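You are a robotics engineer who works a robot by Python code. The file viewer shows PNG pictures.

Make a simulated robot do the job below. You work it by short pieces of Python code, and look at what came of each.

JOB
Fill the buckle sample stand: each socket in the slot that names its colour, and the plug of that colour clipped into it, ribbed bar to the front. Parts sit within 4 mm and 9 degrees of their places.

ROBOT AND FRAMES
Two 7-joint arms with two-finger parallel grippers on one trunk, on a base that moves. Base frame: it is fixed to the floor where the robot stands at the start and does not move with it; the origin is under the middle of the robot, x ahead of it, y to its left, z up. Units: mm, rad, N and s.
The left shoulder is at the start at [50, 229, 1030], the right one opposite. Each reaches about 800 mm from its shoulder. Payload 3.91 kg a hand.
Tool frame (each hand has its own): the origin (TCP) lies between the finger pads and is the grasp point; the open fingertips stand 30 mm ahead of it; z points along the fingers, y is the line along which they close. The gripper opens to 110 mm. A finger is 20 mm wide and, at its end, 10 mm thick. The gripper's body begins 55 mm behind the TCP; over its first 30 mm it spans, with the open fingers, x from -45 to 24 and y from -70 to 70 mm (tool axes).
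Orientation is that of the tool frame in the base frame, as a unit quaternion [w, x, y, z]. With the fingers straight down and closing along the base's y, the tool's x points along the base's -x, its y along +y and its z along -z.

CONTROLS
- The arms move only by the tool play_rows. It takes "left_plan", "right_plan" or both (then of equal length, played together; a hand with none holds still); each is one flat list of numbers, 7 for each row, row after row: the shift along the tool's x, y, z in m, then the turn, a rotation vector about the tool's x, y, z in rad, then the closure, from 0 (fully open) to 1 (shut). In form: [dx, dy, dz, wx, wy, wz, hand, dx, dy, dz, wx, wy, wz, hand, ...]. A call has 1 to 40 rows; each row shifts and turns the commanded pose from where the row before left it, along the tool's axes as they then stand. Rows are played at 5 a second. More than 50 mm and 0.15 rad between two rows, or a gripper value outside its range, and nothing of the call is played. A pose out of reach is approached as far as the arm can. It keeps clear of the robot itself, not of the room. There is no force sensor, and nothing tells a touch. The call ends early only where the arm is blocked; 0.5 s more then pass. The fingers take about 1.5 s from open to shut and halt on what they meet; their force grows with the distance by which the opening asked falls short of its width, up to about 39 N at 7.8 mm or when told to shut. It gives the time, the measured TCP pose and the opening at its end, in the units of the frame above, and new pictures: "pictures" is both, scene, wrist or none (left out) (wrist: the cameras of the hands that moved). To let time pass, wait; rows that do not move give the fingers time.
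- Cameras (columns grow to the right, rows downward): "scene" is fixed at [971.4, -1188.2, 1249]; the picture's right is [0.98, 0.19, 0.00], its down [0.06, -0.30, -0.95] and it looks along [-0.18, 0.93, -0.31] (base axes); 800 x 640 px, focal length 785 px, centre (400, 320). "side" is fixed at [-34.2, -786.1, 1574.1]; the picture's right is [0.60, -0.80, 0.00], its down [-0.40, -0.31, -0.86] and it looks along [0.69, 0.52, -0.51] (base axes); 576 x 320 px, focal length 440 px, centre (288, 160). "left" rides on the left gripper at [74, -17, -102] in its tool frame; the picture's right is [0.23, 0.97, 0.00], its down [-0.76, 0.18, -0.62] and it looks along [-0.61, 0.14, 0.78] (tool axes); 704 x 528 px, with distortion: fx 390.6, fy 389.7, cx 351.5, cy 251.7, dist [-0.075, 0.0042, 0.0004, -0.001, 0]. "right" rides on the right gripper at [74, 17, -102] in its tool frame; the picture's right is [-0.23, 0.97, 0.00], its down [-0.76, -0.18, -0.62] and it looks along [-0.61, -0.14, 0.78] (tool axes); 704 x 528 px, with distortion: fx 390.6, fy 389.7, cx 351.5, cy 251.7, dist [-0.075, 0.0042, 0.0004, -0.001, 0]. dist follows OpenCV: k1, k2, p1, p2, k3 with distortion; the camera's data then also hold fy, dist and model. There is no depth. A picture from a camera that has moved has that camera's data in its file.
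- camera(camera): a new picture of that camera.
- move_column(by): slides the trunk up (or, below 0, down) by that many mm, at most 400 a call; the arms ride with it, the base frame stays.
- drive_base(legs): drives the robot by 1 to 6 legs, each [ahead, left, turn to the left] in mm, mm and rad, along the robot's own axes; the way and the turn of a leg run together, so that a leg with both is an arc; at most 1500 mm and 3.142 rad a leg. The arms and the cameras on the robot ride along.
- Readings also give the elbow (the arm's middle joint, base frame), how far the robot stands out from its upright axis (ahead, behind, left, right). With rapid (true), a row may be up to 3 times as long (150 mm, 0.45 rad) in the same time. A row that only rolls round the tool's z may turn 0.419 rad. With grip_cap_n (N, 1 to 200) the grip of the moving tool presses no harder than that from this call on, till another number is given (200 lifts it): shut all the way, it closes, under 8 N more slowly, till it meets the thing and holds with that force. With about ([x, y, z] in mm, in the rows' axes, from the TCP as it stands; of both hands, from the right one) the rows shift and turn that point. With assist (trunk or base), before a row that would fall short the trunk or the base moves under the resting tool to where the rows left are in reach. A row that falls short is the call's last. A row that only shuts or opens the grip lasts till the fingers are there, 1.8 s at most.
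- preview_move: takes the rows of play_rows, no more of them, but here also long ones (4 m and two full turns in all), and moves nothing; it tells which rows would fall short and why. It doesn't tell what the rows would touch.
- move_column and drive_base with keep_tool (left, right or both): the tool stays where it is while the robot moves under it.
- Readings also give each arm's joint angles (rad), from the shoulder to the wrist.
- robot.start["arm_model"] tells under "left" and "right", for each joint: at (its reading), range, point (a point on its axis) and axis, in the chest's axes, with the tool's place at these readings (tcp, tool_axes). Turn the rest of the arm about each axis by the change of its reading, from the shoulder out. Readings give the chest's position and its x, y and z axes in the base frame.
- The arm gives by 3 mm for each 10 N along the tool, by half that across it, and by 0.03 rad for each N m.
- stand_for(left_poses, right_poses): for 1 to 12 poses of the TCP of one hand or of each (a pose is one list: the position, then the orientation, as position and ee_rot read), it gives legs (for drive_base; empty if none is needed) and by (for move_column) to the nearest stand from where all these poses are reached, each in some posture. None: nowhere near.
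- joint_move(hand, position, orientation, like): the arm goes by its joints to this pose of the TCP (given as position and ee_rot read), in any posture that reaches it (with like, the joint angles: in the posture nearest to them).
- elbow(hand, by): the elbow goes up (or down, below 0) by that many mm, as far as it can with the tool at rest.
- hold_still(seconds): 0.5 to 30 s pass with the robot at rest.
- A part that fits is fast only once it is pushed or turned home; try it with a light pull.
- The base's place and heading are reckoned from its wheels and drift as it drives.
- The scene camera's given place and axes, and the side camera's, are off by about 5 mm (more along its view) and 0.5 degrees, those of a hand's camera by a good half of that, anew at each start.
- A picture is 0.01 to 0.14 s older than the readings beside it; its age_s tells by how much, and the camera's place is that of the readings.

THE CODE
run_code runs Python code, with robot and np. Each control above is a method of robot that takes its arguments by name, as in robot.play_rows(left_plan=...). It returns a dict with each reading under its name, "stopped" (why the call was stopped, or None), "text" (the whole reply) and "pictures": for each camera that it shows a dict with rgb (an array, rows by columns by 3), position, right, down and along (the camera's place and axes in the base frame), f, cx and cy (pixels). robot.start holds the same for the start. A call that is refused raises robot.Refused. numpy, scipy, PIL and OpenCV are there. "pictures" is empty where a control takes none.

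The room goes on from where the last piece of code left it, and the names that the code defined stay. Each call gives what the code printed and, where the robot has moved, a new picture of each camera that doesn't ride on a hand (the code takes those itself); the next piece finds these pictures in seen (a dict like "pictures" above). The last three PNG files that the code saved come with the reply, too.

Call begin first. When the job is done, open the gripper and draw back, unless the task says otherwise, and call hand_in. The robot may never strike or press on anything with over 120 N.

Request:
begin()

```text
The code runs in /workdir/runs/start0.
time: 0.0
left_position: [402.2, 110.7, 1128.3]
left_ee_rot: [0.0, -0.001, 1.0, 0.0]
left_finger_gap: 109.8
left_joint angles: [2.121, 0.48, -1.375, 1.52, -1.059, 2.011, -1.934]
left_elbow: [291.6, 352.7, 1184.0]
right_position: [308.1, -170.9, 1127.2]
right_ee_rot: [0.0, 0.0, 1.0, -0.001]
right_finger_gap: 110.4
right_joint angles: [2.222, 0.756, -1.335, 1.885, -0.845, 2.011, -1.784]
right_elbow: [239.6, -428.6, 1180.1]
trunk travel left (down, up): [-250.0, 253.0]
robot x, y, heading: [3.9, 0.1, 0.0]
stands out: [447.0, 295.0, 422.0, 493.0]
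chest position: [-0.0, -0.7, 1031.0]
chest axes: [[1.0, 0.0, 0.0], [0.0, 1.0, 0.0], [0.0, 0.0, 1.0]]
at 0 s; pictures: scene, side
```

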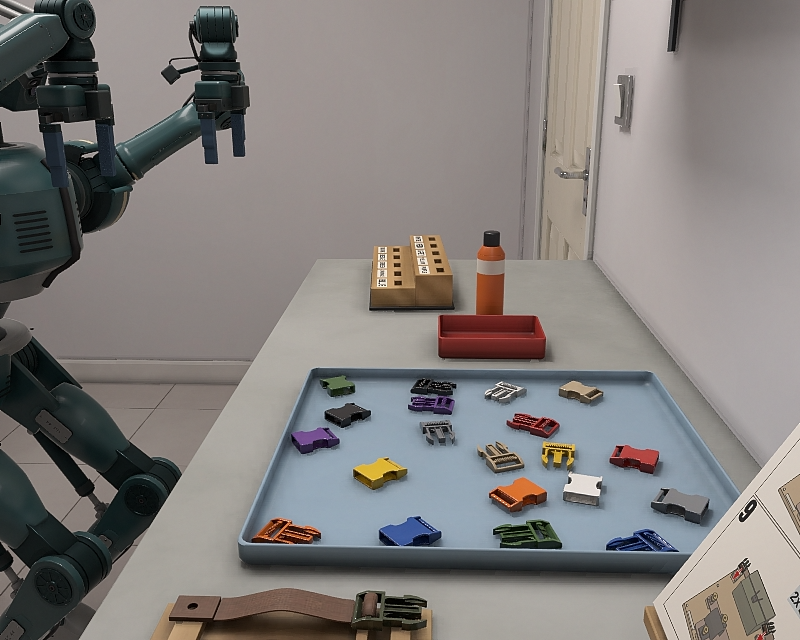

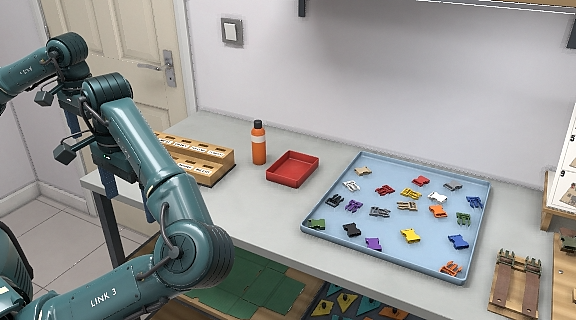

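```python
import json, os
from PIL import Image
print(robot.start.keys())
for k,v in robot.start.items():
    if k not in('pictures','text'): print(k, v)
print([m for m in dir(robot) if not m.startswith('_')])
for c in ['left','right']:
    r=robot.camera(camera=c)
    p=r['pictures'][c]
    print({k:v for k,v in p.items() if k!='rgb'})
    Image.fromarray(p['rgb']).save(f'{c}.png')
p=robot.start['pictures']['scene']
print({k:v for k,v in p.items() if k!='rgb'})
Image.fromarray(p['rgb']).crop((200,200,800,640)).resize((1500,1100),Image.LANCZOS).save('s.png')
```

```text
dict_keys(['stopped', 'text', 'time', 'left_position', 'left_ee_rot', 'left_finger_gap', 'left_joint angles', 'left_elbow', 'right_position', 'right_ee_rot', 'right_finger_gap', 'right_joint angles', 'right_elbow', 'trunk travel left (down, up)', 'robot x, y, heading', 'stands out', 'chest position', 'chest axes', 'pictures', 'arm_model'])
stopped None
time 0.0
left_position [402.2, 110.7, 1128.3]
left_ee_rot [0.0, -0.001, 1.0, 0.0]
left_finger_gap 109.8
left_joint angles [2.121, 0.48, -1.375, 1.52, -1.059, 2.011, -1.934]
left_elbow [291.6, 352.7, 1184.0]
right_position [308.1, -170.9, 1127.2]
right_ee_rot [0.0, 0.0, 1.0, -0.001]
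right_finger_gap 110.4
right_joint angles [2.222, 0.756, -1.335, 1.885, -0.845, 2.011, -1.784]
right_elbow [239.6, -428.6, 1180.1]
trunk travel left (down, up) [-250.0, 253.0]
robot x, y, heading [3.9, 0.1, 0.0]
stands out [447.0, 295.0, 422.0, 493.0]
chest position [-0.0, -0.7, 1031.0]
chest axes [[1.0, 0.0, 0.0], [0.0, 1.0, 0.0], [0.0, 0.0, 1.0]]
arm_model {'left': {'at': [2.12127, 0.47997, -1.37514, 1.51966, -1.05924, 2.00992, -1.934], 'range': [[-1.15192, 2.96706], [-0.40143, 2.56563], [-2.56563, 2.56563], [0.03491, 2.51327], [-2.86234, 2.86234], [-2.00713, 2.00713], [-3.00197, 3.00197]], 'point': [[50.0, 164.6, 0.0], [50.0, 229.0, 0.0], [120.3, 271.9, 43.2], [290.0, 354.7, 151.9], [335.8, 283.7, 201.6], [401.6, 111.2, 288.5], [401.6, 111.2, 233.5]], 'axis': [[0.0, -1.0, 0.0], [-0.5232, 0.0, 0.8522], [-0.756, -0.4617, -0.4641], [0.5897, -0.1724, -0.789], [-0.3226, 0.8453, -0.4258], [0.9343, 0.3565, -0.0001], [-0.0002, 0.0007, 1.0]], 'slides': [False, False, False, False, False, False, False], 'tcp': [401.6, 111.1, 98.5], 'tool_axes': [[-1.0, -0.0013, -0.0002], [-0.0013, 1.0, -0.0007], [0.0002, -0.0007, -1.0]]}, 'right': {'at': [2.22146, 0.7566, -1.33518, 1.88461, -0.84439, 2.00992, -1.78442], 'range': [[-1.15192, 2.96706], [-0.40143, 2.56563], [-2.56563, 2.56563], [0.03491, 2.51327], [-2.86234, 2.86234], [-2.00713, 2.00713], [-3.00197, 3.00197]], 'point': [[50.0, -164.6, 0.0], [50.0, -229.0, 0.0], [103.8, -292.8, 41.0], [237.2, -427.6, 148.3], [269.0, -351.4, 201.2], [308.2, -171.0, 287.9], [308.2, -171.0, 232.9]], 'axis': [[0.0, -1.0, 0.0], [0.6057, 0.0, -0.7957], [0.5786, -0.6864, 0.4405], [-0.7165, -0.1697, 0.6767], [0.192, 0.8845, 0.4252], [-0.9772, 0.2122, 0.0], [0.0, 0.0001, -1.0]], 'slides': [False, False, False, False, False, False, False], 'tcp': [308.2, -171.0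, 97.9], 'tool_axes': [[-1.0, 0.0001, 0.0], [0.0001, 1.0, 0.0001], [0.0, 0.0001, -1.0]]}}
['Refused', 'start']
{'position': array([ 327.2,   95.3, 1231. ]), 'right': array([-0.2281,  0.9737, -0.0014]), 'down': array([0.7614, 0.1792, 0.6231]), 'along': array([ 0.607 ,  0.141 , -0.7822]), 'f': 390.6, 'cx': 351.5, 'cy': 251.7, 'fy': 389.7, 'dist': array([-0.075 ,  0.0042,  0.0004, -0.001 ,  0.    ]), 'model': 'radial', 'age_s': 0.042}
{'position': array([ 233.8, -151.6, 1229.5]), 'right': array([0.2273, 0.9738, 0.001 ]), 'down': array([ 0.7616, -0.1783,  0.623 ]), 'along': array([ 0.6069, -0.1409, -0.7822]), 'f': 390.6, 'cx': 351.5, 'cy': 251.7, 'fy': 389.7, 'dist': array([-0.075 ,  0.0042,  0.0004, -0.001 ,  0.    ]), 'model': 'radial', 'age_s': 0.019}
{'position': array([  971.4, -1188.2,  1249. ]), 'right': array([0.9811, 0.1936, 0.    ]), 'down': array([ 0.0595, -0.3018, -0.9515]), 'along': array([-0.1842,  0.9335, -0.3076]), 'f': 784.7, 'cx': 400.0, 'cy': 320.0, 'age_s': 0.044}
at 0 s; pictures: left.png, right.png, s.png
```

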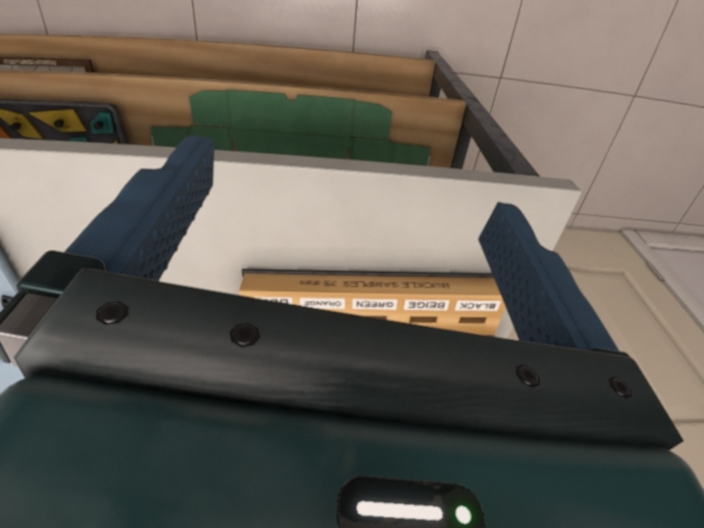

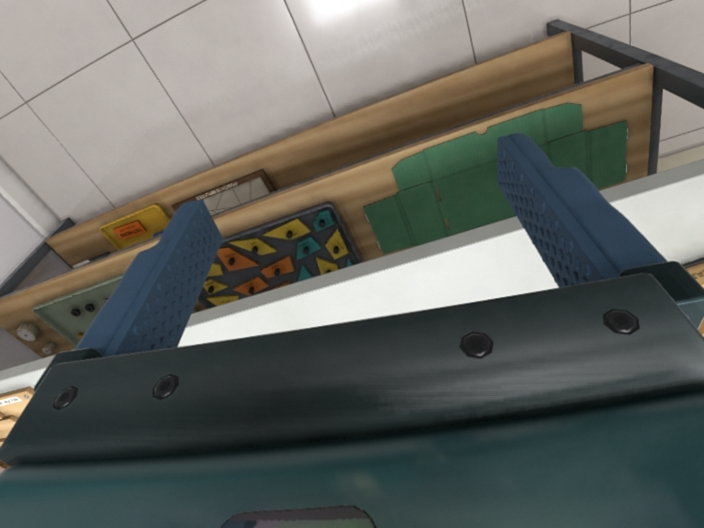

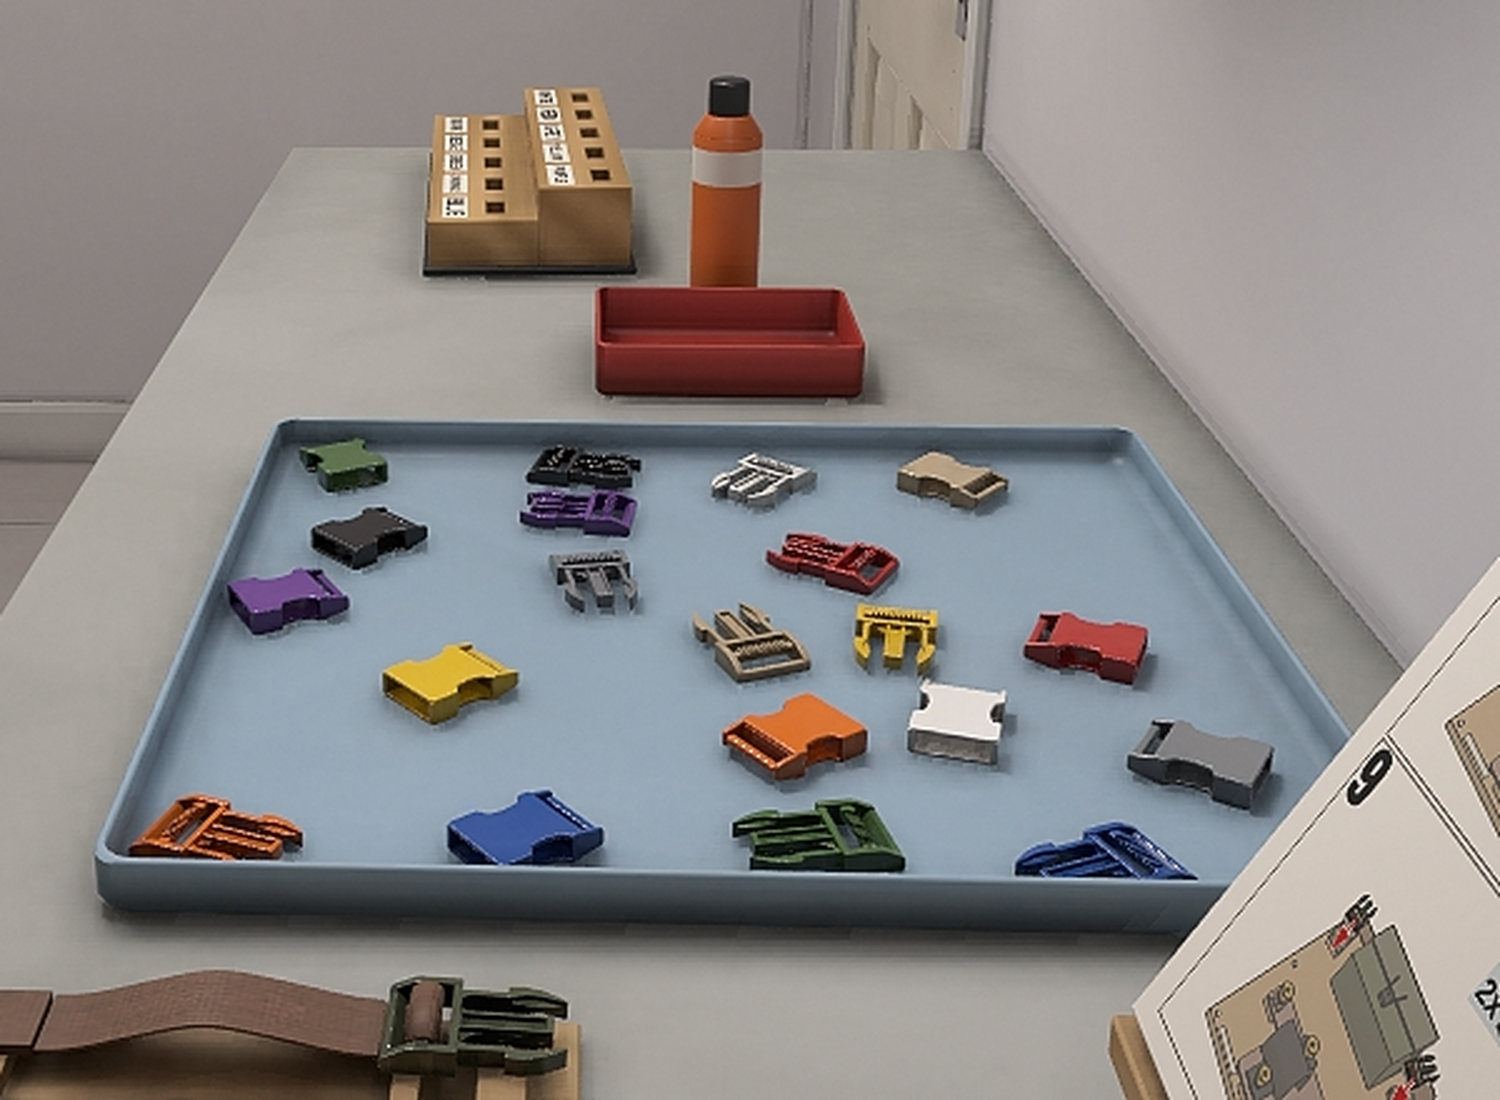

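```python
import time, cv2
from scipy.spatial.transform import Rotation as Rot
from PIL import ImageDraw
def q2R(q): return Rot.from_quat([q[1],q[2],q[3],q[0]]).as_matrix()
def R2q(R):
    q=Rot.from_matrix(R).as_quat(); return [float(q[3]),float(q[0]),float(q[1]),float(q[2])]
def Kd(p):
    K=np.array([[p['f'],0,p['cx']],[0,p.get('fy',p['f']),p['cy']],[0,0,1.]])
    return K,np.array(p.get('dist',np.zeros(5)),float)
def camR(p):
    M=np.array([p['right'],p['down'],p['along']],float).T
    U,S,Vt=np.linalg.svd(M); return U@Vt
def ray(p,uv):
    K,d=Kd(p)
    n=cv2.undistortPoints(np.array(uv,float).reshape(-1,1,2),K,d).reshape(-1,2)
    v=np.c_[n,np.ones(len(n))]@camR(p).T
    v/=np.linalg.norm(v,axis=1)[:,None]
    return v if np.ndim(uv)>1 else v[0]
def proj(p,X):
    K,d=Kd(p); X=np.array(X,float)
    Y=(X.reshape(-1,3)-p['position'])@camR(p)
    uv,_=cv2.projectPoints(Y,np.zeros(3),np.zeros(3),K,d)
    uv=uv.reshape(-1,2)
    return uv if X.ndim>1 else uv[0]
def onz(p,uv,z):
    v=ray(p,uv); o=np.array(p['position'])
    t=(z-o[2])/v[...,2]
    return o+v*t[...,None]
def tri(obs):
    A=np.zeros((3,3));b=np.zeros(3)
    for p,uv in obs:
        v=ray(p,uv);M=np.eye(3)-np.outer(v,v);A+=M;b+=M@p['position']
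    X=np.linalg.solve(A,b)
    return X,[np.round(proj(p,X)-np.array(uv),1) for p,uv in obs]
np.set_printoptions(precision=2,suppress=True,linewidth=160)
S0=robot.start['pictures']['scene'];D0=robot.start['pictures']['side']
Image.fromarray(D0['rgb']).resize((1728,960),Image.LANCZOS).save('d.png')
print('green sock',tri([(S0,(338,384)),(D0,(316,224))]))
print('blue sock',tri([(S0,(410,530)),(D0,(458,241))]))
print('beige sock',tri([(S0,(581,391)),(D0,(362,171))]))
print('grey sock',tri([(S0,(681,502)),(D0,(452,187))]))
print('bottle top',tri([(S0,(491,233)),(D0,(257,122))]))
print('table corner',tri([(S0,(317,259)),(D0,(80,179))]))
print('stand top corner',tri([(S0,(452,274)),(D0,(234,150))]))
```

```text
green sock (array([ 716.02, -306.49,  865.64]), [array([-1.4,  2.3]), array([-0.1, -1.3])])
blue sock (array([ 865.35, -618.15,  869.97]), [array([-2.6,  4.1]), array([-0.4, -1.7])])
beige sock (array([1015.2 , -274.47,  866.16]), [array([-1.8,  3.3]), array([-0. , -1.5])])
grey sock (array([1098.19, -523.08,  865.87]), [array([-3.3,  6. ]), array([-0.2, -2.1])])
bottle top (array([875.7 ,  22.17, 998.29]), [array([-1. ,  2.1]), array([ 0.1, -1.2])])
table corner (array([476.53, 390.99, 852.43]), [array([-0.6,  1.1]), array([-0. , -0.9])])
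stand top corner (array([810.03,  63.  , 917.54]), [array([-1.3,  2.6]), array([ 0. , -1.6])])
at 0 s; pictures: d.png
```

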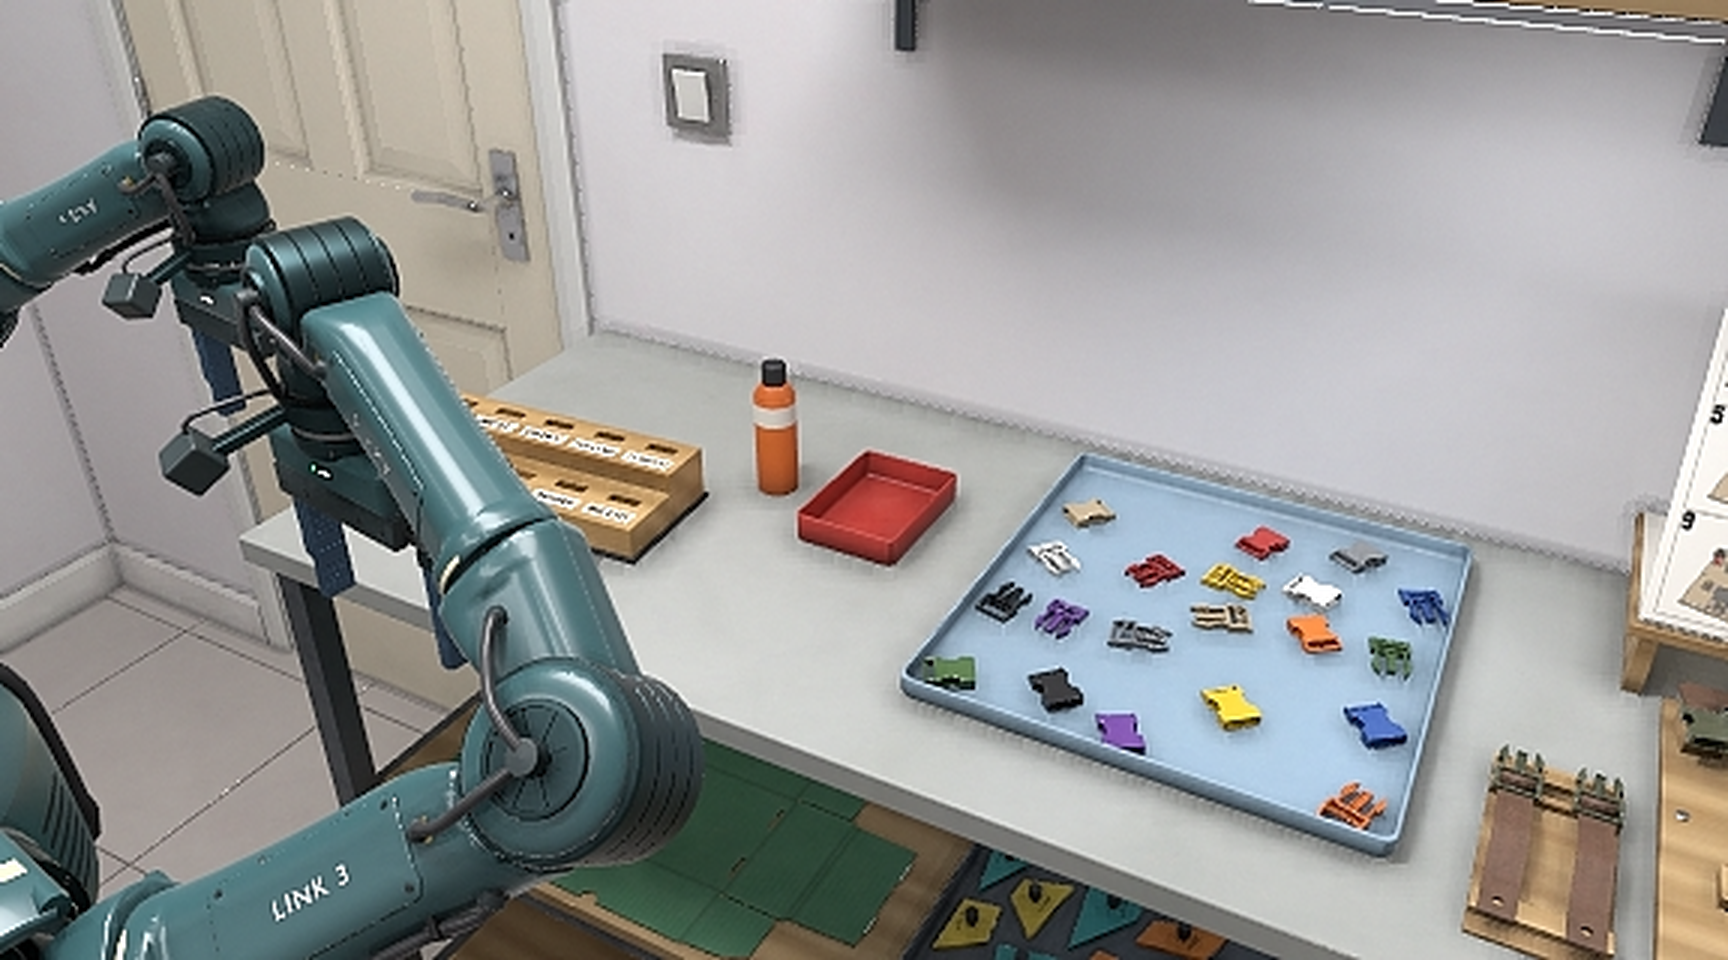

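```python
ST={}
def upd(r):
    for k,v in r.items():
        if k not in('pictures','text'): ST[k]=v
    return r
upd(robot.start)
def pose(h): return np.array(ST[h+'_position'],float), q2R(ST[h+'_ee_rot'])
def snap(c):
    r=robot.camera(camera=c); upd(r); p=r['pictures'][c]
    if c in('left','right'):
        p['tcp'],p['R']=pose(c); p['hand']=c; p['gap']=ST[c+'_finger_gap']
    p['base']=list(ST['robot x, y, heading'])
    return p
r=robot.camera(camera='left'); print(r.keys()); print(r['text'])
L=snap('left');Rr=snap('right')
a=onz(L,[(20,151),(300,164),(560,188)],852);print(a)
b=onz(Rr,[(220,316),(500,235),(690,177)],852);print(b)
for e in (a,b):
    d=e[-1]-e[0];print(np.degrees(np.arctan2(-d[0],d[1])))
c=onz(S0,[(317,259),(83,635)],852);print(c);d=c[0]-c[1];print(np.degrees(np.arctan2(-d[0],d[1])))
print(onz(S0,[(240,548),(312,368),(650,371)],872))
print(robot.stand_for(right_poses=[[1098,-523,890,0,0,1,0]]))
```

```text
dict_keys(['stopped', 'text', 'taken', 'pictures'])
taken
[[ 567.07 -218.35  852.  ]
 [ 518.11   83.6   852.  ]
 [ 478.43  370.55  852.  ]]
[[ 598.94 -430.55  852.  ]
 [ 542.42  -38.78  852.  ]
 [ 508.33  180.8   852.  ]]
8.55931328332742
8.430063991946426
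[[ 474.2   403.1   852.  ]
 [ 650.92 -765.52  852.  ]]
8.599179222496698
[[ 734.54 -667.73  872.  ]
 [ 671.92 -267.53  872.  ]
 [1106.33 -192.71  872.  ]]
{'stopped': None, 'text': 'legs: [[300.0, -450.0, 0.0], [0.0, 0.0, 1.047]]\nby: 0.0', 'legs': [[300.0, -450.0, 0.0], [0.0, 0.0, 1.047]], 'by': 0.0, 'pictures': {}}
at 0 s; pictures: scene, side
```

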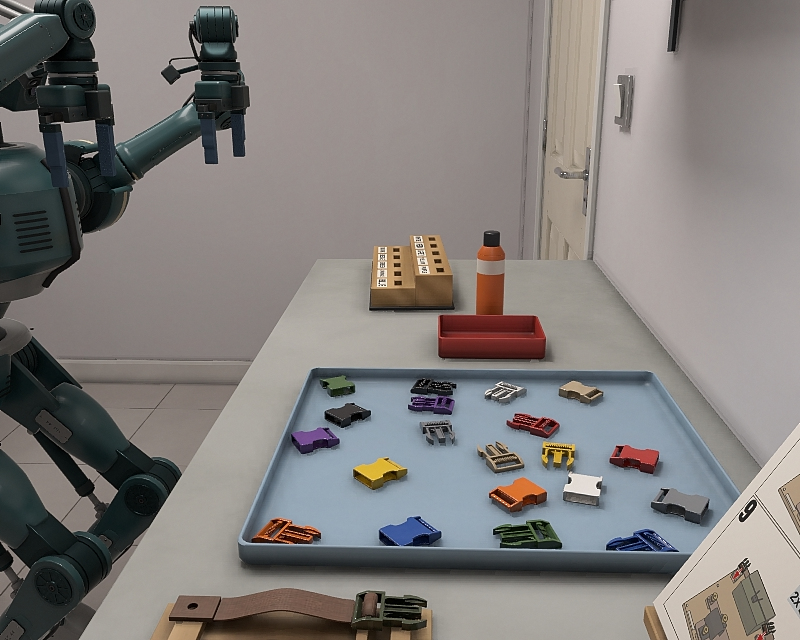

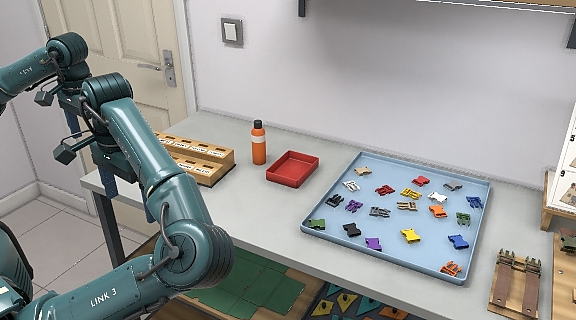

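```python
TA=np.radians(8.5)
U=np.array([np.cos(TA),np.sin(TA),0]);V=np.array([-np.sin(TA),np.cos(TA),0]);Z=np.array([0,0,1.])
def T(u,v,z): return u*U+v*V+z*Z
def toT(X): X=np.array(X,float); return np.stack([X@U,X@V,X@Z],-1)
def ori(yaw,beta,flip=False):
    """yaw deg (base frame), beta deg: fingers lean forward from vertical; flip: camera on the far/upper side"""
    y=np.radians(yaw);b=np.radians(beta)
    f=np.array([np.cos(y),np.sin(y),0]);l=np.array([-np.sin(y),np.cos(y),0])
    z=np.sin(b)*f-np.cos(b)*Z; x=-np.cos(b)*f-np.sin(b)*Z
    R=np.array([x,l,z]).T
    return R@np.diag([-1,-1,1.]) if flip else R
GR={'left':0.0,'right':0.0}
def snap(c):
    r=robot.camera(camera=c); p=r['pictures'][c]
    if c in('left','right'):
        p['tcp'],p['R']=pose(c); p['hand']=c; p['gap']=ST[c+'_finger_gap']
    p['base']=list(ST['robot x, y, heading'])
    return p
def mkrows(p0,R0,wps,g,step=35.,astep=0.11):
    rows=[]
    for p1,R1 in wps:
        p1=np.array(p1,float)
        w=Rot.from_matrix(R0.T@R1).as_rotvec()
        n=max(1,int(np.ceil(max(np.linalg.norm(p1-p0)/step,np.linalg.norm(w)/astep))))
        R=R0.copy();dR=Rot.from_rotvec(w/n).as_matrix()
        for i in range(n):
            rows.append(list(R.T@(p1-p0)/n/1000)+list(w/n)+[g]);R=R@dR
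        p0,R0=p1,R1
    return rows
def flat(rows): return [float(x) for r in rows for x in r]
def play(h,rows,**kw):
    for i in range(0,len(rows),40):
        r=upd(robot.play_rows(**{h+'_plan':flat(rows[i:i+40])},**kw))
        if r['stopped']: print('STOPPED',r['stopped']); return r
    return r
def err(h,p,R):
    pm,Rm=pose(h); return pm-p, np.degrees(Rot.from_matrix(Rm@R.T).as_rotvec())
def go(h,p,R=None,step=35.,astep=0.11,v=True,**kw):
    p0,R0=pose(h)
    if R is None: R=R0
    r=play(h,mkrows(p0,R0,[(p,R)],GR[h],step,astep),**kw)
    if v: print(h,'err',*err(h,np.array(p),R),'q',ST[h+'_joint angles'])
    return r
def prev(h,wps):
    p0,R0=pose(h)
    return robot.preview_move(**{h+'_plan':flat(mkrows(p0,R0,wps,GR[h],1e4,1.0))})
def save(p,name,box=None,s=1):
    im=Image.fromarray(p['rgb'] if isinstance(p,dict) else p)
    if box: im=im.crop(box)
    if s!=1: im=im.resize((int(im.width*s),int(im.height*s)),Image.BICUBIC)
    im.save(name+'.png')
r=upd(robot.move_column(by=100));print(r['text'])
print(toT([810,63,917]))
print(prev('left',[(T(690,80,1030),ori(8.5,-10))])['text'])
```

```text
time: 1.8
left_position: [402.1, 110.5, 1226.0]
left_ee_rot: [0.0, -0.001, 1.0, -0.001]
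left_finger_gap: 109.8
left_joint angles: [2.122, 0.482, -1.379, 1.52, -1.058, 2.007, -1.934]
left_elbow: [288.1, 354.9, 1283.8]
right_position: [308.9, -170.3, 1227.8]
right_ee_rot: [0.0, 0.0, 1.0, -0.001]
right_finger_gap: 110.4
right_joint angles: [2.222, 0.757, -1.337, 1.885, -0.845, 2.009, -1.785]
right_elbow: [238.1, -430.3, 1280.3]
trunk travel left (down, up): [-350.0, 153.0]
robot x, y, heading: [3.9, 0.1, 0.0]
stands out: [447.0, 295.0, 422.0, 493.0]
chest position: [0.2, 0.9, 1129.6]
chest axes: [[1.0, 0.0, -0.0002], [0.0, 1.0, 0.0], [0.0002, 0.0, 1.0]]
[810.41 -57.42 917.  ]
left hand would fall short: row 1 (row 1: the arm is stretched; short by 66.0 mm and 0.052 rad; no clear posture reaches the last pose from here; it does with the base 100.0 mm ahead and 0.0 to the left; it does with the tool turned by [0.07, -0.524, 0.0] rad about the base axes; with assist the robot looks for a place from which the rows are in reach)
at 2 s; pictures: scene, side
```

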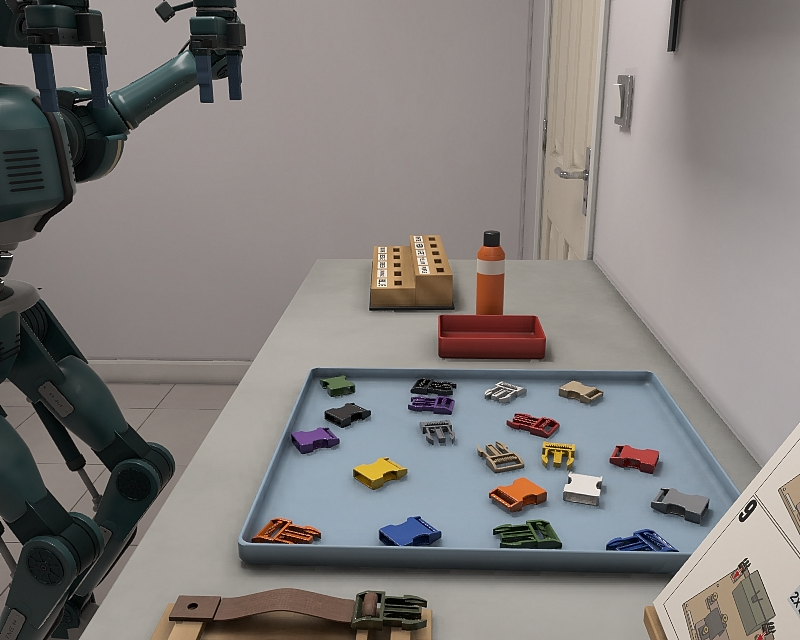

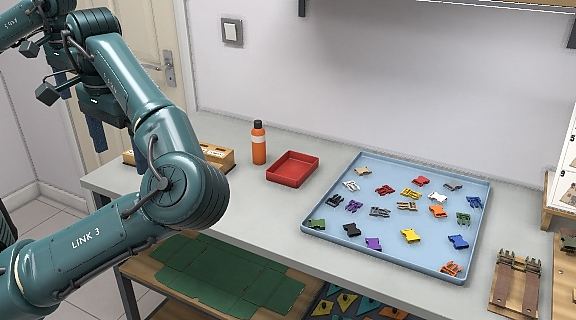

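```python
go('right',[330,-250,1100],ori(0,0))
print(prev('right',[([330,-250,1100],ori(-90,0)),([330,-250,1100],ori(-179,0))])['text'])
print(prev('right',[([330,-250,1100],ori(90,0)),([330,-250,1100],ori(179,0))])['text'])
```

```text
right err [0.5 2.7 0.9] [0. 0. 0.] q [2.101, 1.114, -1.58, 2.155, -1.107, 1.82, -2.04]
every row is in reach
right hand would fall short: row 2, 3, 4 (row 2: joint 6, 7 at its end (1 is at the shoulder); short by 2.0 mm and 0.506 rad; another posture of the arm reaches the last pose; with assist the robot looks for a place from which the rows are in reach)
at 3 s; pictures: scene, side
```

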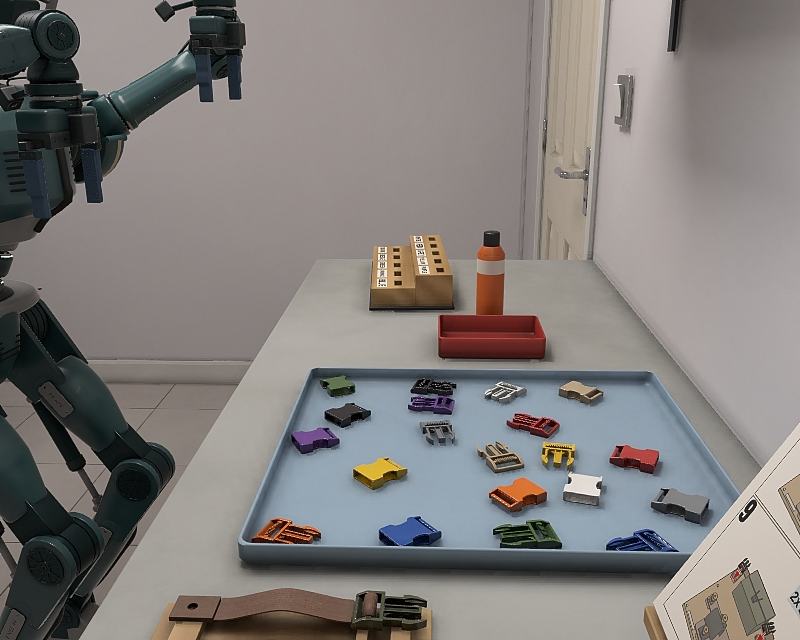

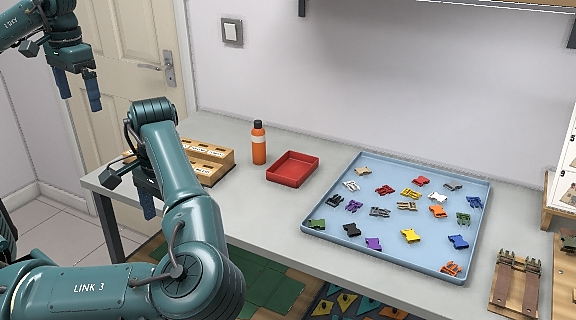

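```python
go('right',[330,-250,1100],ori(-90,0))
go('right',[330,-250,1100],ori(-179,0))
go('right',[330,-250,1100],ori(-200,-15))
p=snap('right');save(p,'a');PB=p
print(ST['stands out'])
```

```text
right err [-1.3 -2.9 -1.8] [ 0.  0. -0.] q [2.21, 1.127, -1.71, 2.166, -1.094, 1.778, -0.501]
right err [ 1.  -0.7  1. ] [ 0.34 -0.11  0.15] q [2.354, 1.105, -1.876, 2.161, -1.061, 1.714, 1.021]
right err [-1.5  0.1 -1.5] [-0.01 -0.06 -0.33] q [2.454, 1.124, -1.911, 2.334, -1.251, 1.646, 1.503]
[446.0, 295.0, 422.0, 563.0]
at 11 s; pictures: scene, side, a.png
```

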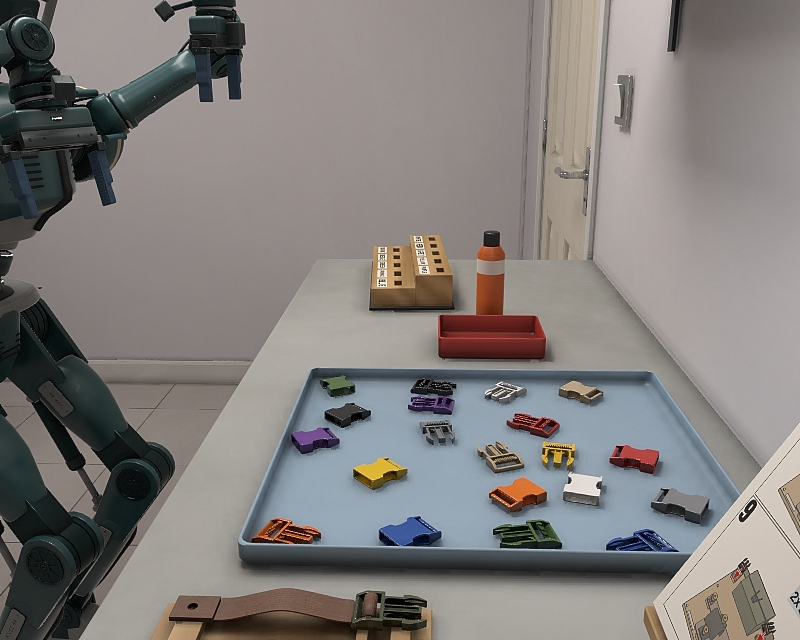

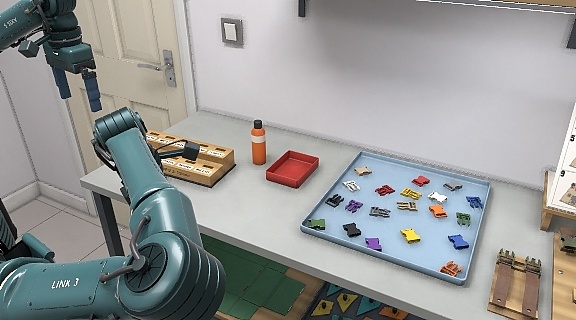

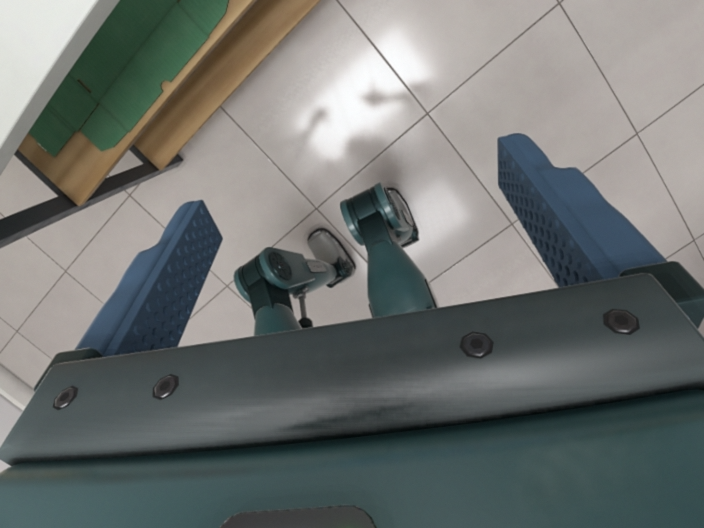

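```python
S1=seen['scene'];D1=seen['side']
print('left knee hub',tri([(S1,(127,481)),(PB,(279,265))]))
for z in (380,420,460): print(z,onz(PB,[(236,275),(343,205)],z))
print('shelf corner',tri([(PB,(81,206)),(L,(466,100))]))
print('low shelf corner',tri([(PB,(160,169)),(L,(433,58))]))
print(toT(tri([(PB,(81,206)),(L,(466,100))])[0]))
go('right',[330,-250,1100],ori(-179,0),v=False)
go('right',[330,-250,1100],ori(-90,0),v=False)
go('right',[330,-250,1100],ori(0,0))
```

```text
left knee hub (array([157.51,  93.62, 449.06]), [array([ 1.8, -0.4]), array([1.5, 0.6])])
380 [[176.5  239.17 380.  ]
 [185.79 -84.73 380.  ]]
420 [[185.4  214.24 420.  ]
 [194.25 -94.15 420.  ]]
460 [[ 194.31  189.31  460.  ]
 [ 202.72 -103.57  460.  ]]
shelf corner (array([499.58, 355.17, 490.89]), [array([1. , 0.8]), array([-0.3,  1.3])])
low shelf corner (array([499.33, 346.18, 164.64]), [array([1.8, 1.8]), array([-0.7,  2.7])])
[546.59 277.42 490.89]
right err [1.1 1.1 0.6] [0.11 0.46 0.23] q [2.089, 1.112, -1.571, 2.149, -1.105, 1.827, -2.047]
at 19 s; pictures: scene, side
```

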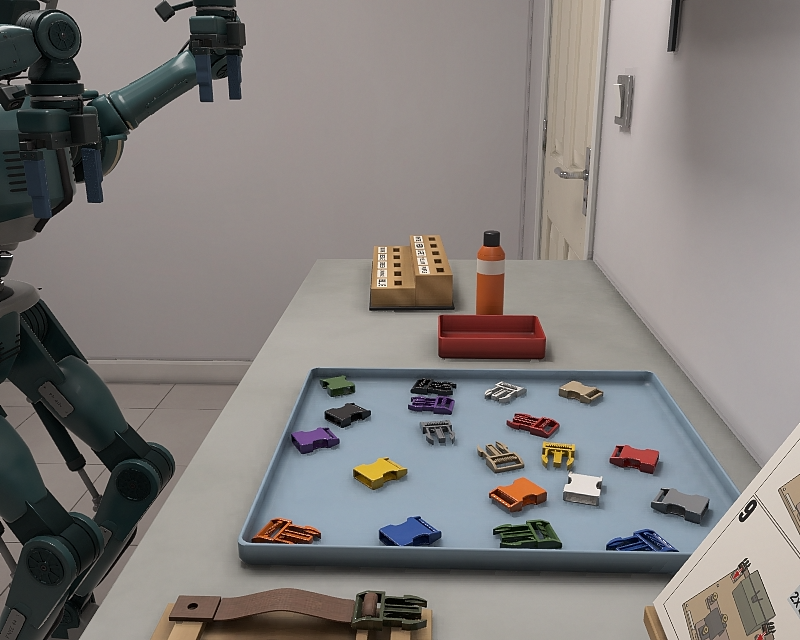

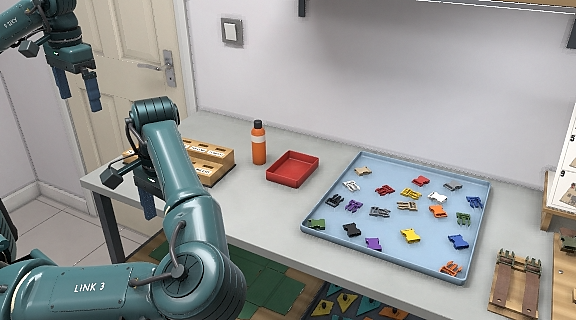

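```python
print('bracket',tri([(S1,(673,50)),(D1,(302,16))]))
def drive_to(u,v,hd=8.5,**kw):
    x,y,h=ST['robot x, y, heading']
    d=T(u,v,0)[:2]-np.array([x,y]);c,s=np.cos(h),np.sin(h)
    a,l=c*d[0]+s*d[1],-s*d[0]+c*d[1];dh=np.radians(hd)-h
    legs=[[float(a),float(l),0.]] if np.hypot(a,l)>2 else []
    if abs(dh)>0.01: legs.append([0.,0.,float(dh)])
    r=upd(robot.drive_base(legs=legs,**kw))
    x,y,h=ST['robot x, y, heading'];print('base',toT([x,y,0])[:2],np.degrees(h),r['stopped'])
    return r
r=drive_to(230,-150);print(r['text'])
go('left',T(680,70,1020),ori(8.5,0))
p=snap('left');save(p,'a',s=2);A=[p]
```

```text
bracket (array([1121.57,   34.45, 1267.53]), [array([-1. ,  2.5]), array([ 0.3, -1.2])])
base [ 228.29 -150.29] 8.537071147449266 None
time: 22.0
left_position: [627.3, 53.0, 1228.3]
left_ee_rot: [0.001, -0.074, 0.997, 0.0]
left_finger_gap: 109.8
left_joint angles: [2.124, 0.48, -1.377, 1.52, -1.056, 2.009, -1.936]
left_elbow: [480.8, 278.5, 1283.8]
right_position: [608.8, -314.2, 1100.7]
right_ee_rot: [-0.002, -0.074, 0.997, 0.001]
right_finger_gap: 110.4
right_joint angles: [2.089, 1.115, -1.571, 2.15, -1.107, 1.827, -2.046]
right_elbow: [502.6, -582.5, 1203.2]
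trunk travel left (down, up): [-349.0, 154.0]
robot x, y, heading: [248.0, -114.9, 0.149]
stands out: [446.0, 295.0, 421.0, 559.0]
chest position: [246.9, -115.0, 1129.7]
chest axes: [[0.9892, 0.1466, 0.0], [-0.1466, 0.9892, 0.0003], [0.0001, -0.0003, 1.0]]
left err [-1.28  0.26 -1.8 ] [-0.11 -0.12 -0.01] q [1.927, 0.853, -1.784, 1.806, -1.33, 1.573, -2.211]
at 24 s; pictures: scene, side, a.png
```

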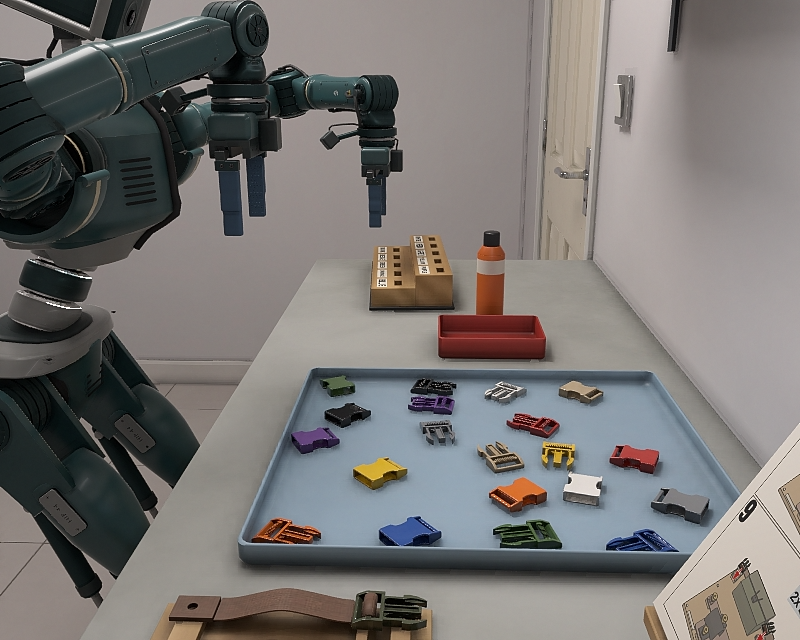

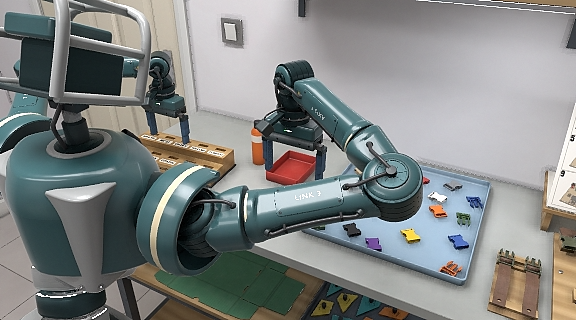

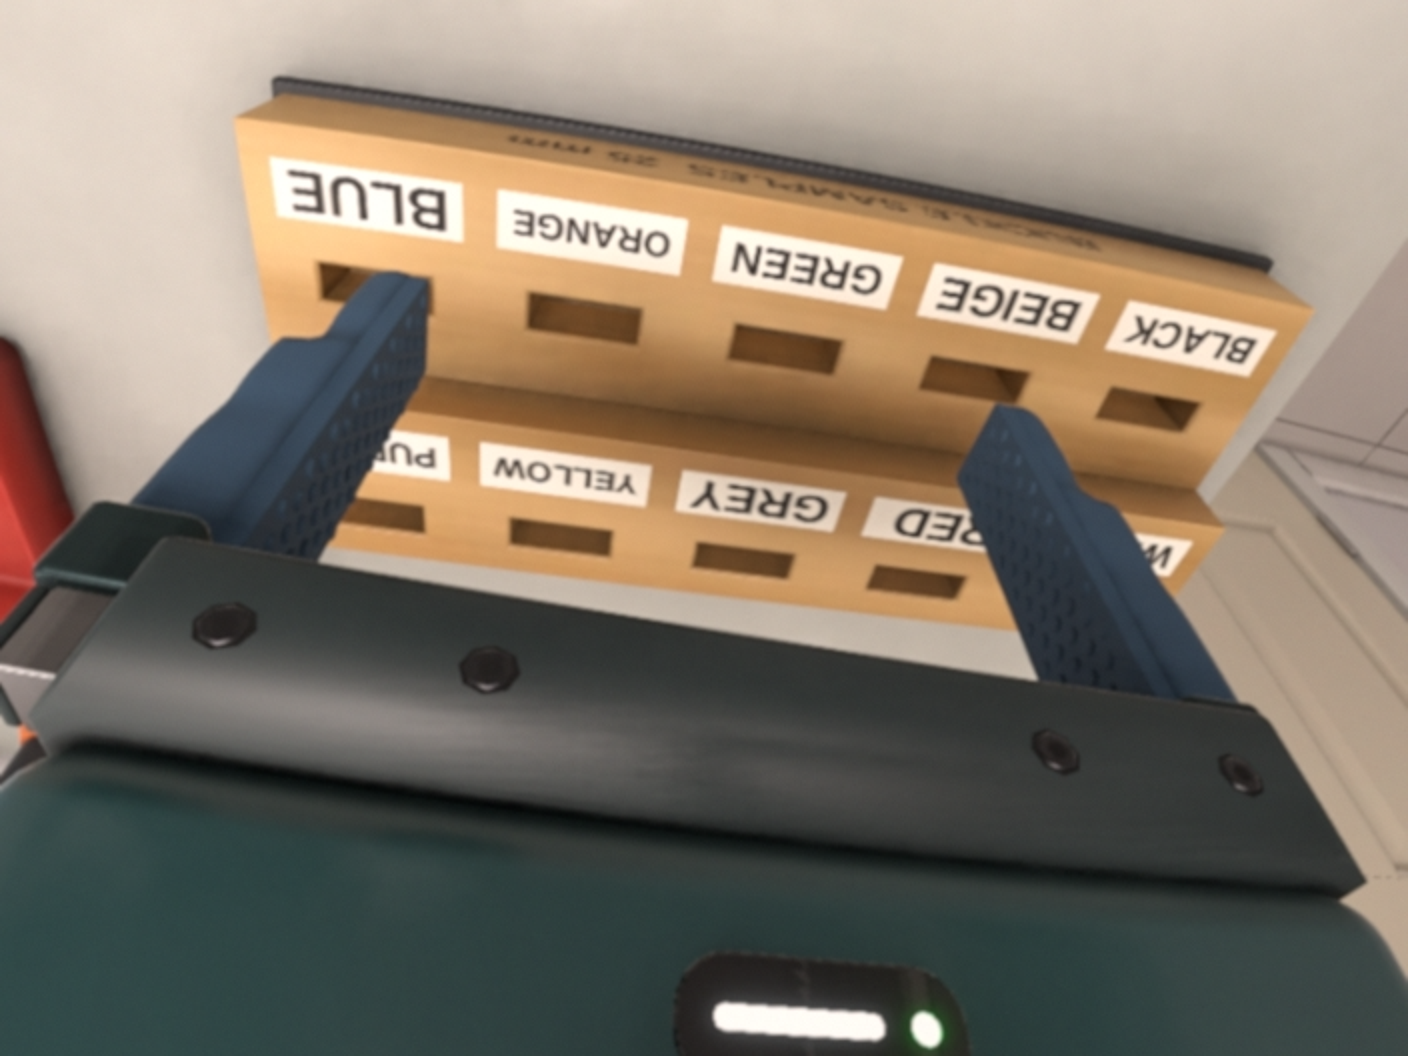

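```python
def camoff(h): return np.array([74,-17 if h=='left' else 17,-102.])
def lookpose(h,X,R,dist=200,up=14):
    # TCP so that X is at 'dist' from the camera, 'up' degrees toward the picture's top from the axis
    a=np.radians(38-up); d=np.array([-np.sin(a),0.08 if h=='left' else -0.08,np.cos(a)]);d/=np.linalg.norm(d)
    return np.array(X)-R@(camoff(h)+dist*d)
C=T(745,75,905)
views=[(8.5,-15,250),(8.5,10,260),(8.5,35,280),(-30,10,270),(45,10,270),(8.5,-25,230),(-70,0,280)]
for y,b,d in views:
    R=ori(y,b);pp=lookpose('left',C,R,d);print(y,b,toT(pp),prev('left',[(pp,R)])['text'])
```

```text
8.5 -15 [ 751.09   72.06 1033.46] every row is in reach
8.5 10 [ 690.66   71.27 1032.26] every row is in reach
8.5 35 [ 624.88   69.67 1007.64] every row is in reach
-30 10 [ 695.29  108.75 1040.53] every row is in reach
45 10 [ 699.53   35.72 1040.53] every row is in reach
8.5 -25 [ 772.96   73.66 1010.52] every row is in reach
-70 0 [ 731.9   112.67 1057.98] left hand would fall short: row 2 (row 2: joint 7 at its end (1 is at the shoulder); short by 38.0 mm and 0.663 rad; another posture of the arm reaches the last pose; with assist the robot looks for a place from which the rows are in reach)
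at 24 s; pictures: scene, side
```

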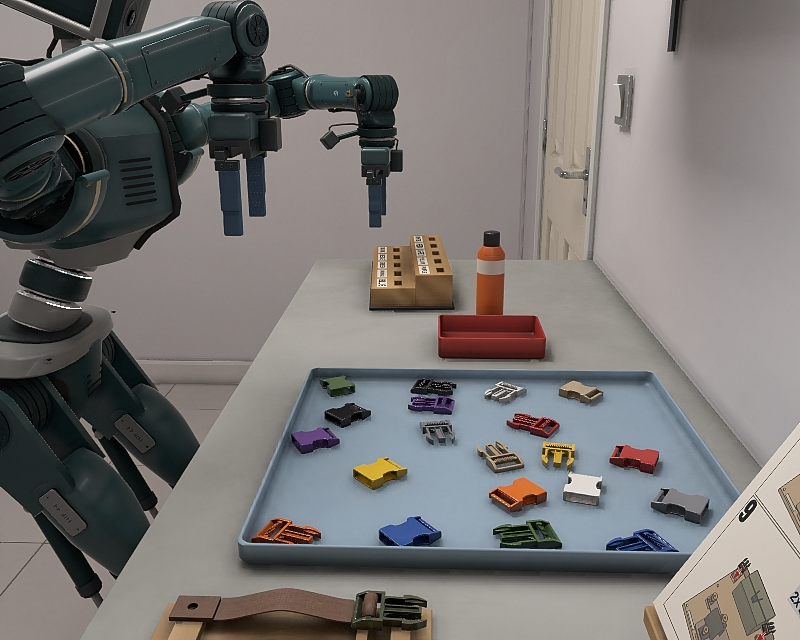

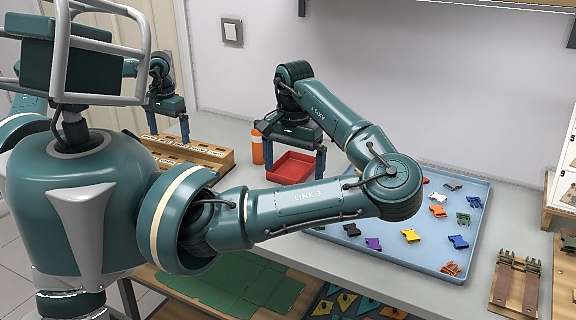

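```python
def snap(c):
    r=robot.camera(camera=c); p=r['pictures'][c]
    if c in('left','right'):
        p['tcp'],p['R']=pose(c); p['hand']=c; p['gap']=ST[c+'_finger_gap']; p['q']=list(ST[c+'_joint angles'])
        p['chest']=(np.array(ST['chest position']),np.array(ST['chest axes']))
    p['base']=list(ST['robot x, y, heading'])
    return p
A=[snap('left')]
for y,b,d in [(8.5,-25,230),(8.5,-15,250),(8.5,10,260),(8.5,35,280),(-30,10,270),(45,10,270),(90,0,280)]:
    R=ori(y,b);pp=lookpose('left',C,R,d)
    go('left',pp,R);robot.hold_still(seconds=0.5);A.append(snap('left'))
def sheet(ps,name,n=2,s=1):
    ims=[p['rgb'] if isinstance(p,dict) else p for p in ps]
    h=max(i.shape[0] for i in ims);w=max(i.shape[1] for i in ims)
    M=np.zeros((h*((len(ims)+n-1)//n),w*n,3),np.uint8)
    for k,i in enumerate(ims): M[k//n*h:k//n*h+i.shape[0],k%n*w:k%n*w+i.shape[1]]=i
    save(M,name,s=s)
sheet([a['rgb'][:340] for a in A],'a')
for a in A:
    print((a['position']-a['tcp'])@a['R'], np.degrees(Rot.from_matrix(a['R'].T@camR(a)).as_rotvec()))
```

```text
left err [-0.48  0.6   1.58] [-0.    0.48 -0.4 ] q [1.751, 0.361, -1.808, 0.775, -1.152, 1.983, -2.714]
left err [ 0.21  0.01 -0.76] [ 0.25 -0.35  0.26] q [1.847, 0.559, -1.773, 1.183, -1.19, 1.819, -2.51]
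left err [ 0.36 -1.17  0.74] [-0.18 -0.03  0.12] q [1.979, 0.89, -1.789, 1.883, -1.442, 1.491, -2.166]
left err [ 1.88 -0.27 -0.24] [-0.33 -0.04  0.17] q [1.991, 1.14, -1.871, 2.457, -1.997, 1.342, -1.754]
left err [-1.98  0.97 -0.03] [ 0.53  0.35 -0.11] q [1.929, 1.007, -1.714, 1.813, -1.372, 1.518, -3.009]
left err [-0.67 -0.63 -0.03] [-0.04 -0.33  0.08] q [1.974, 0.714, -1.773, 1.794, -1.438, 1.587, -1.452]
left err [ 1.94  1.03 -0.98] [-0.4   0.08 -0.08] q [1.95, 0.604, -1.775, 1.428, -1.26, 1.63, -0.918]
[  74.97  -16.71 -103.  ] [-32.37 -25.67  73.87]
[  75.13  -18.38 -100.59] [-32.7  -25.8   73.44]
[  74.5   -16.93 -101.85] [-32.52 -25.77  73.81]
[  74.7   -15.84 -103.09] [-32.37 -25.73  73.71]
[  74.69  -16.28 -103.07] [-32.51 -25.67  73.94]
[  75.48  -17.32 -102.14] [-32.65 -25.8   73.55]
[  72.12  -16.83 -102.42] [-32.36 -25.72  73.8 ]
[  72.81  -16.96 -103.31] [-32.61 -25.83  73.86]
at 39 s; pictures: scene, side, a.png
```

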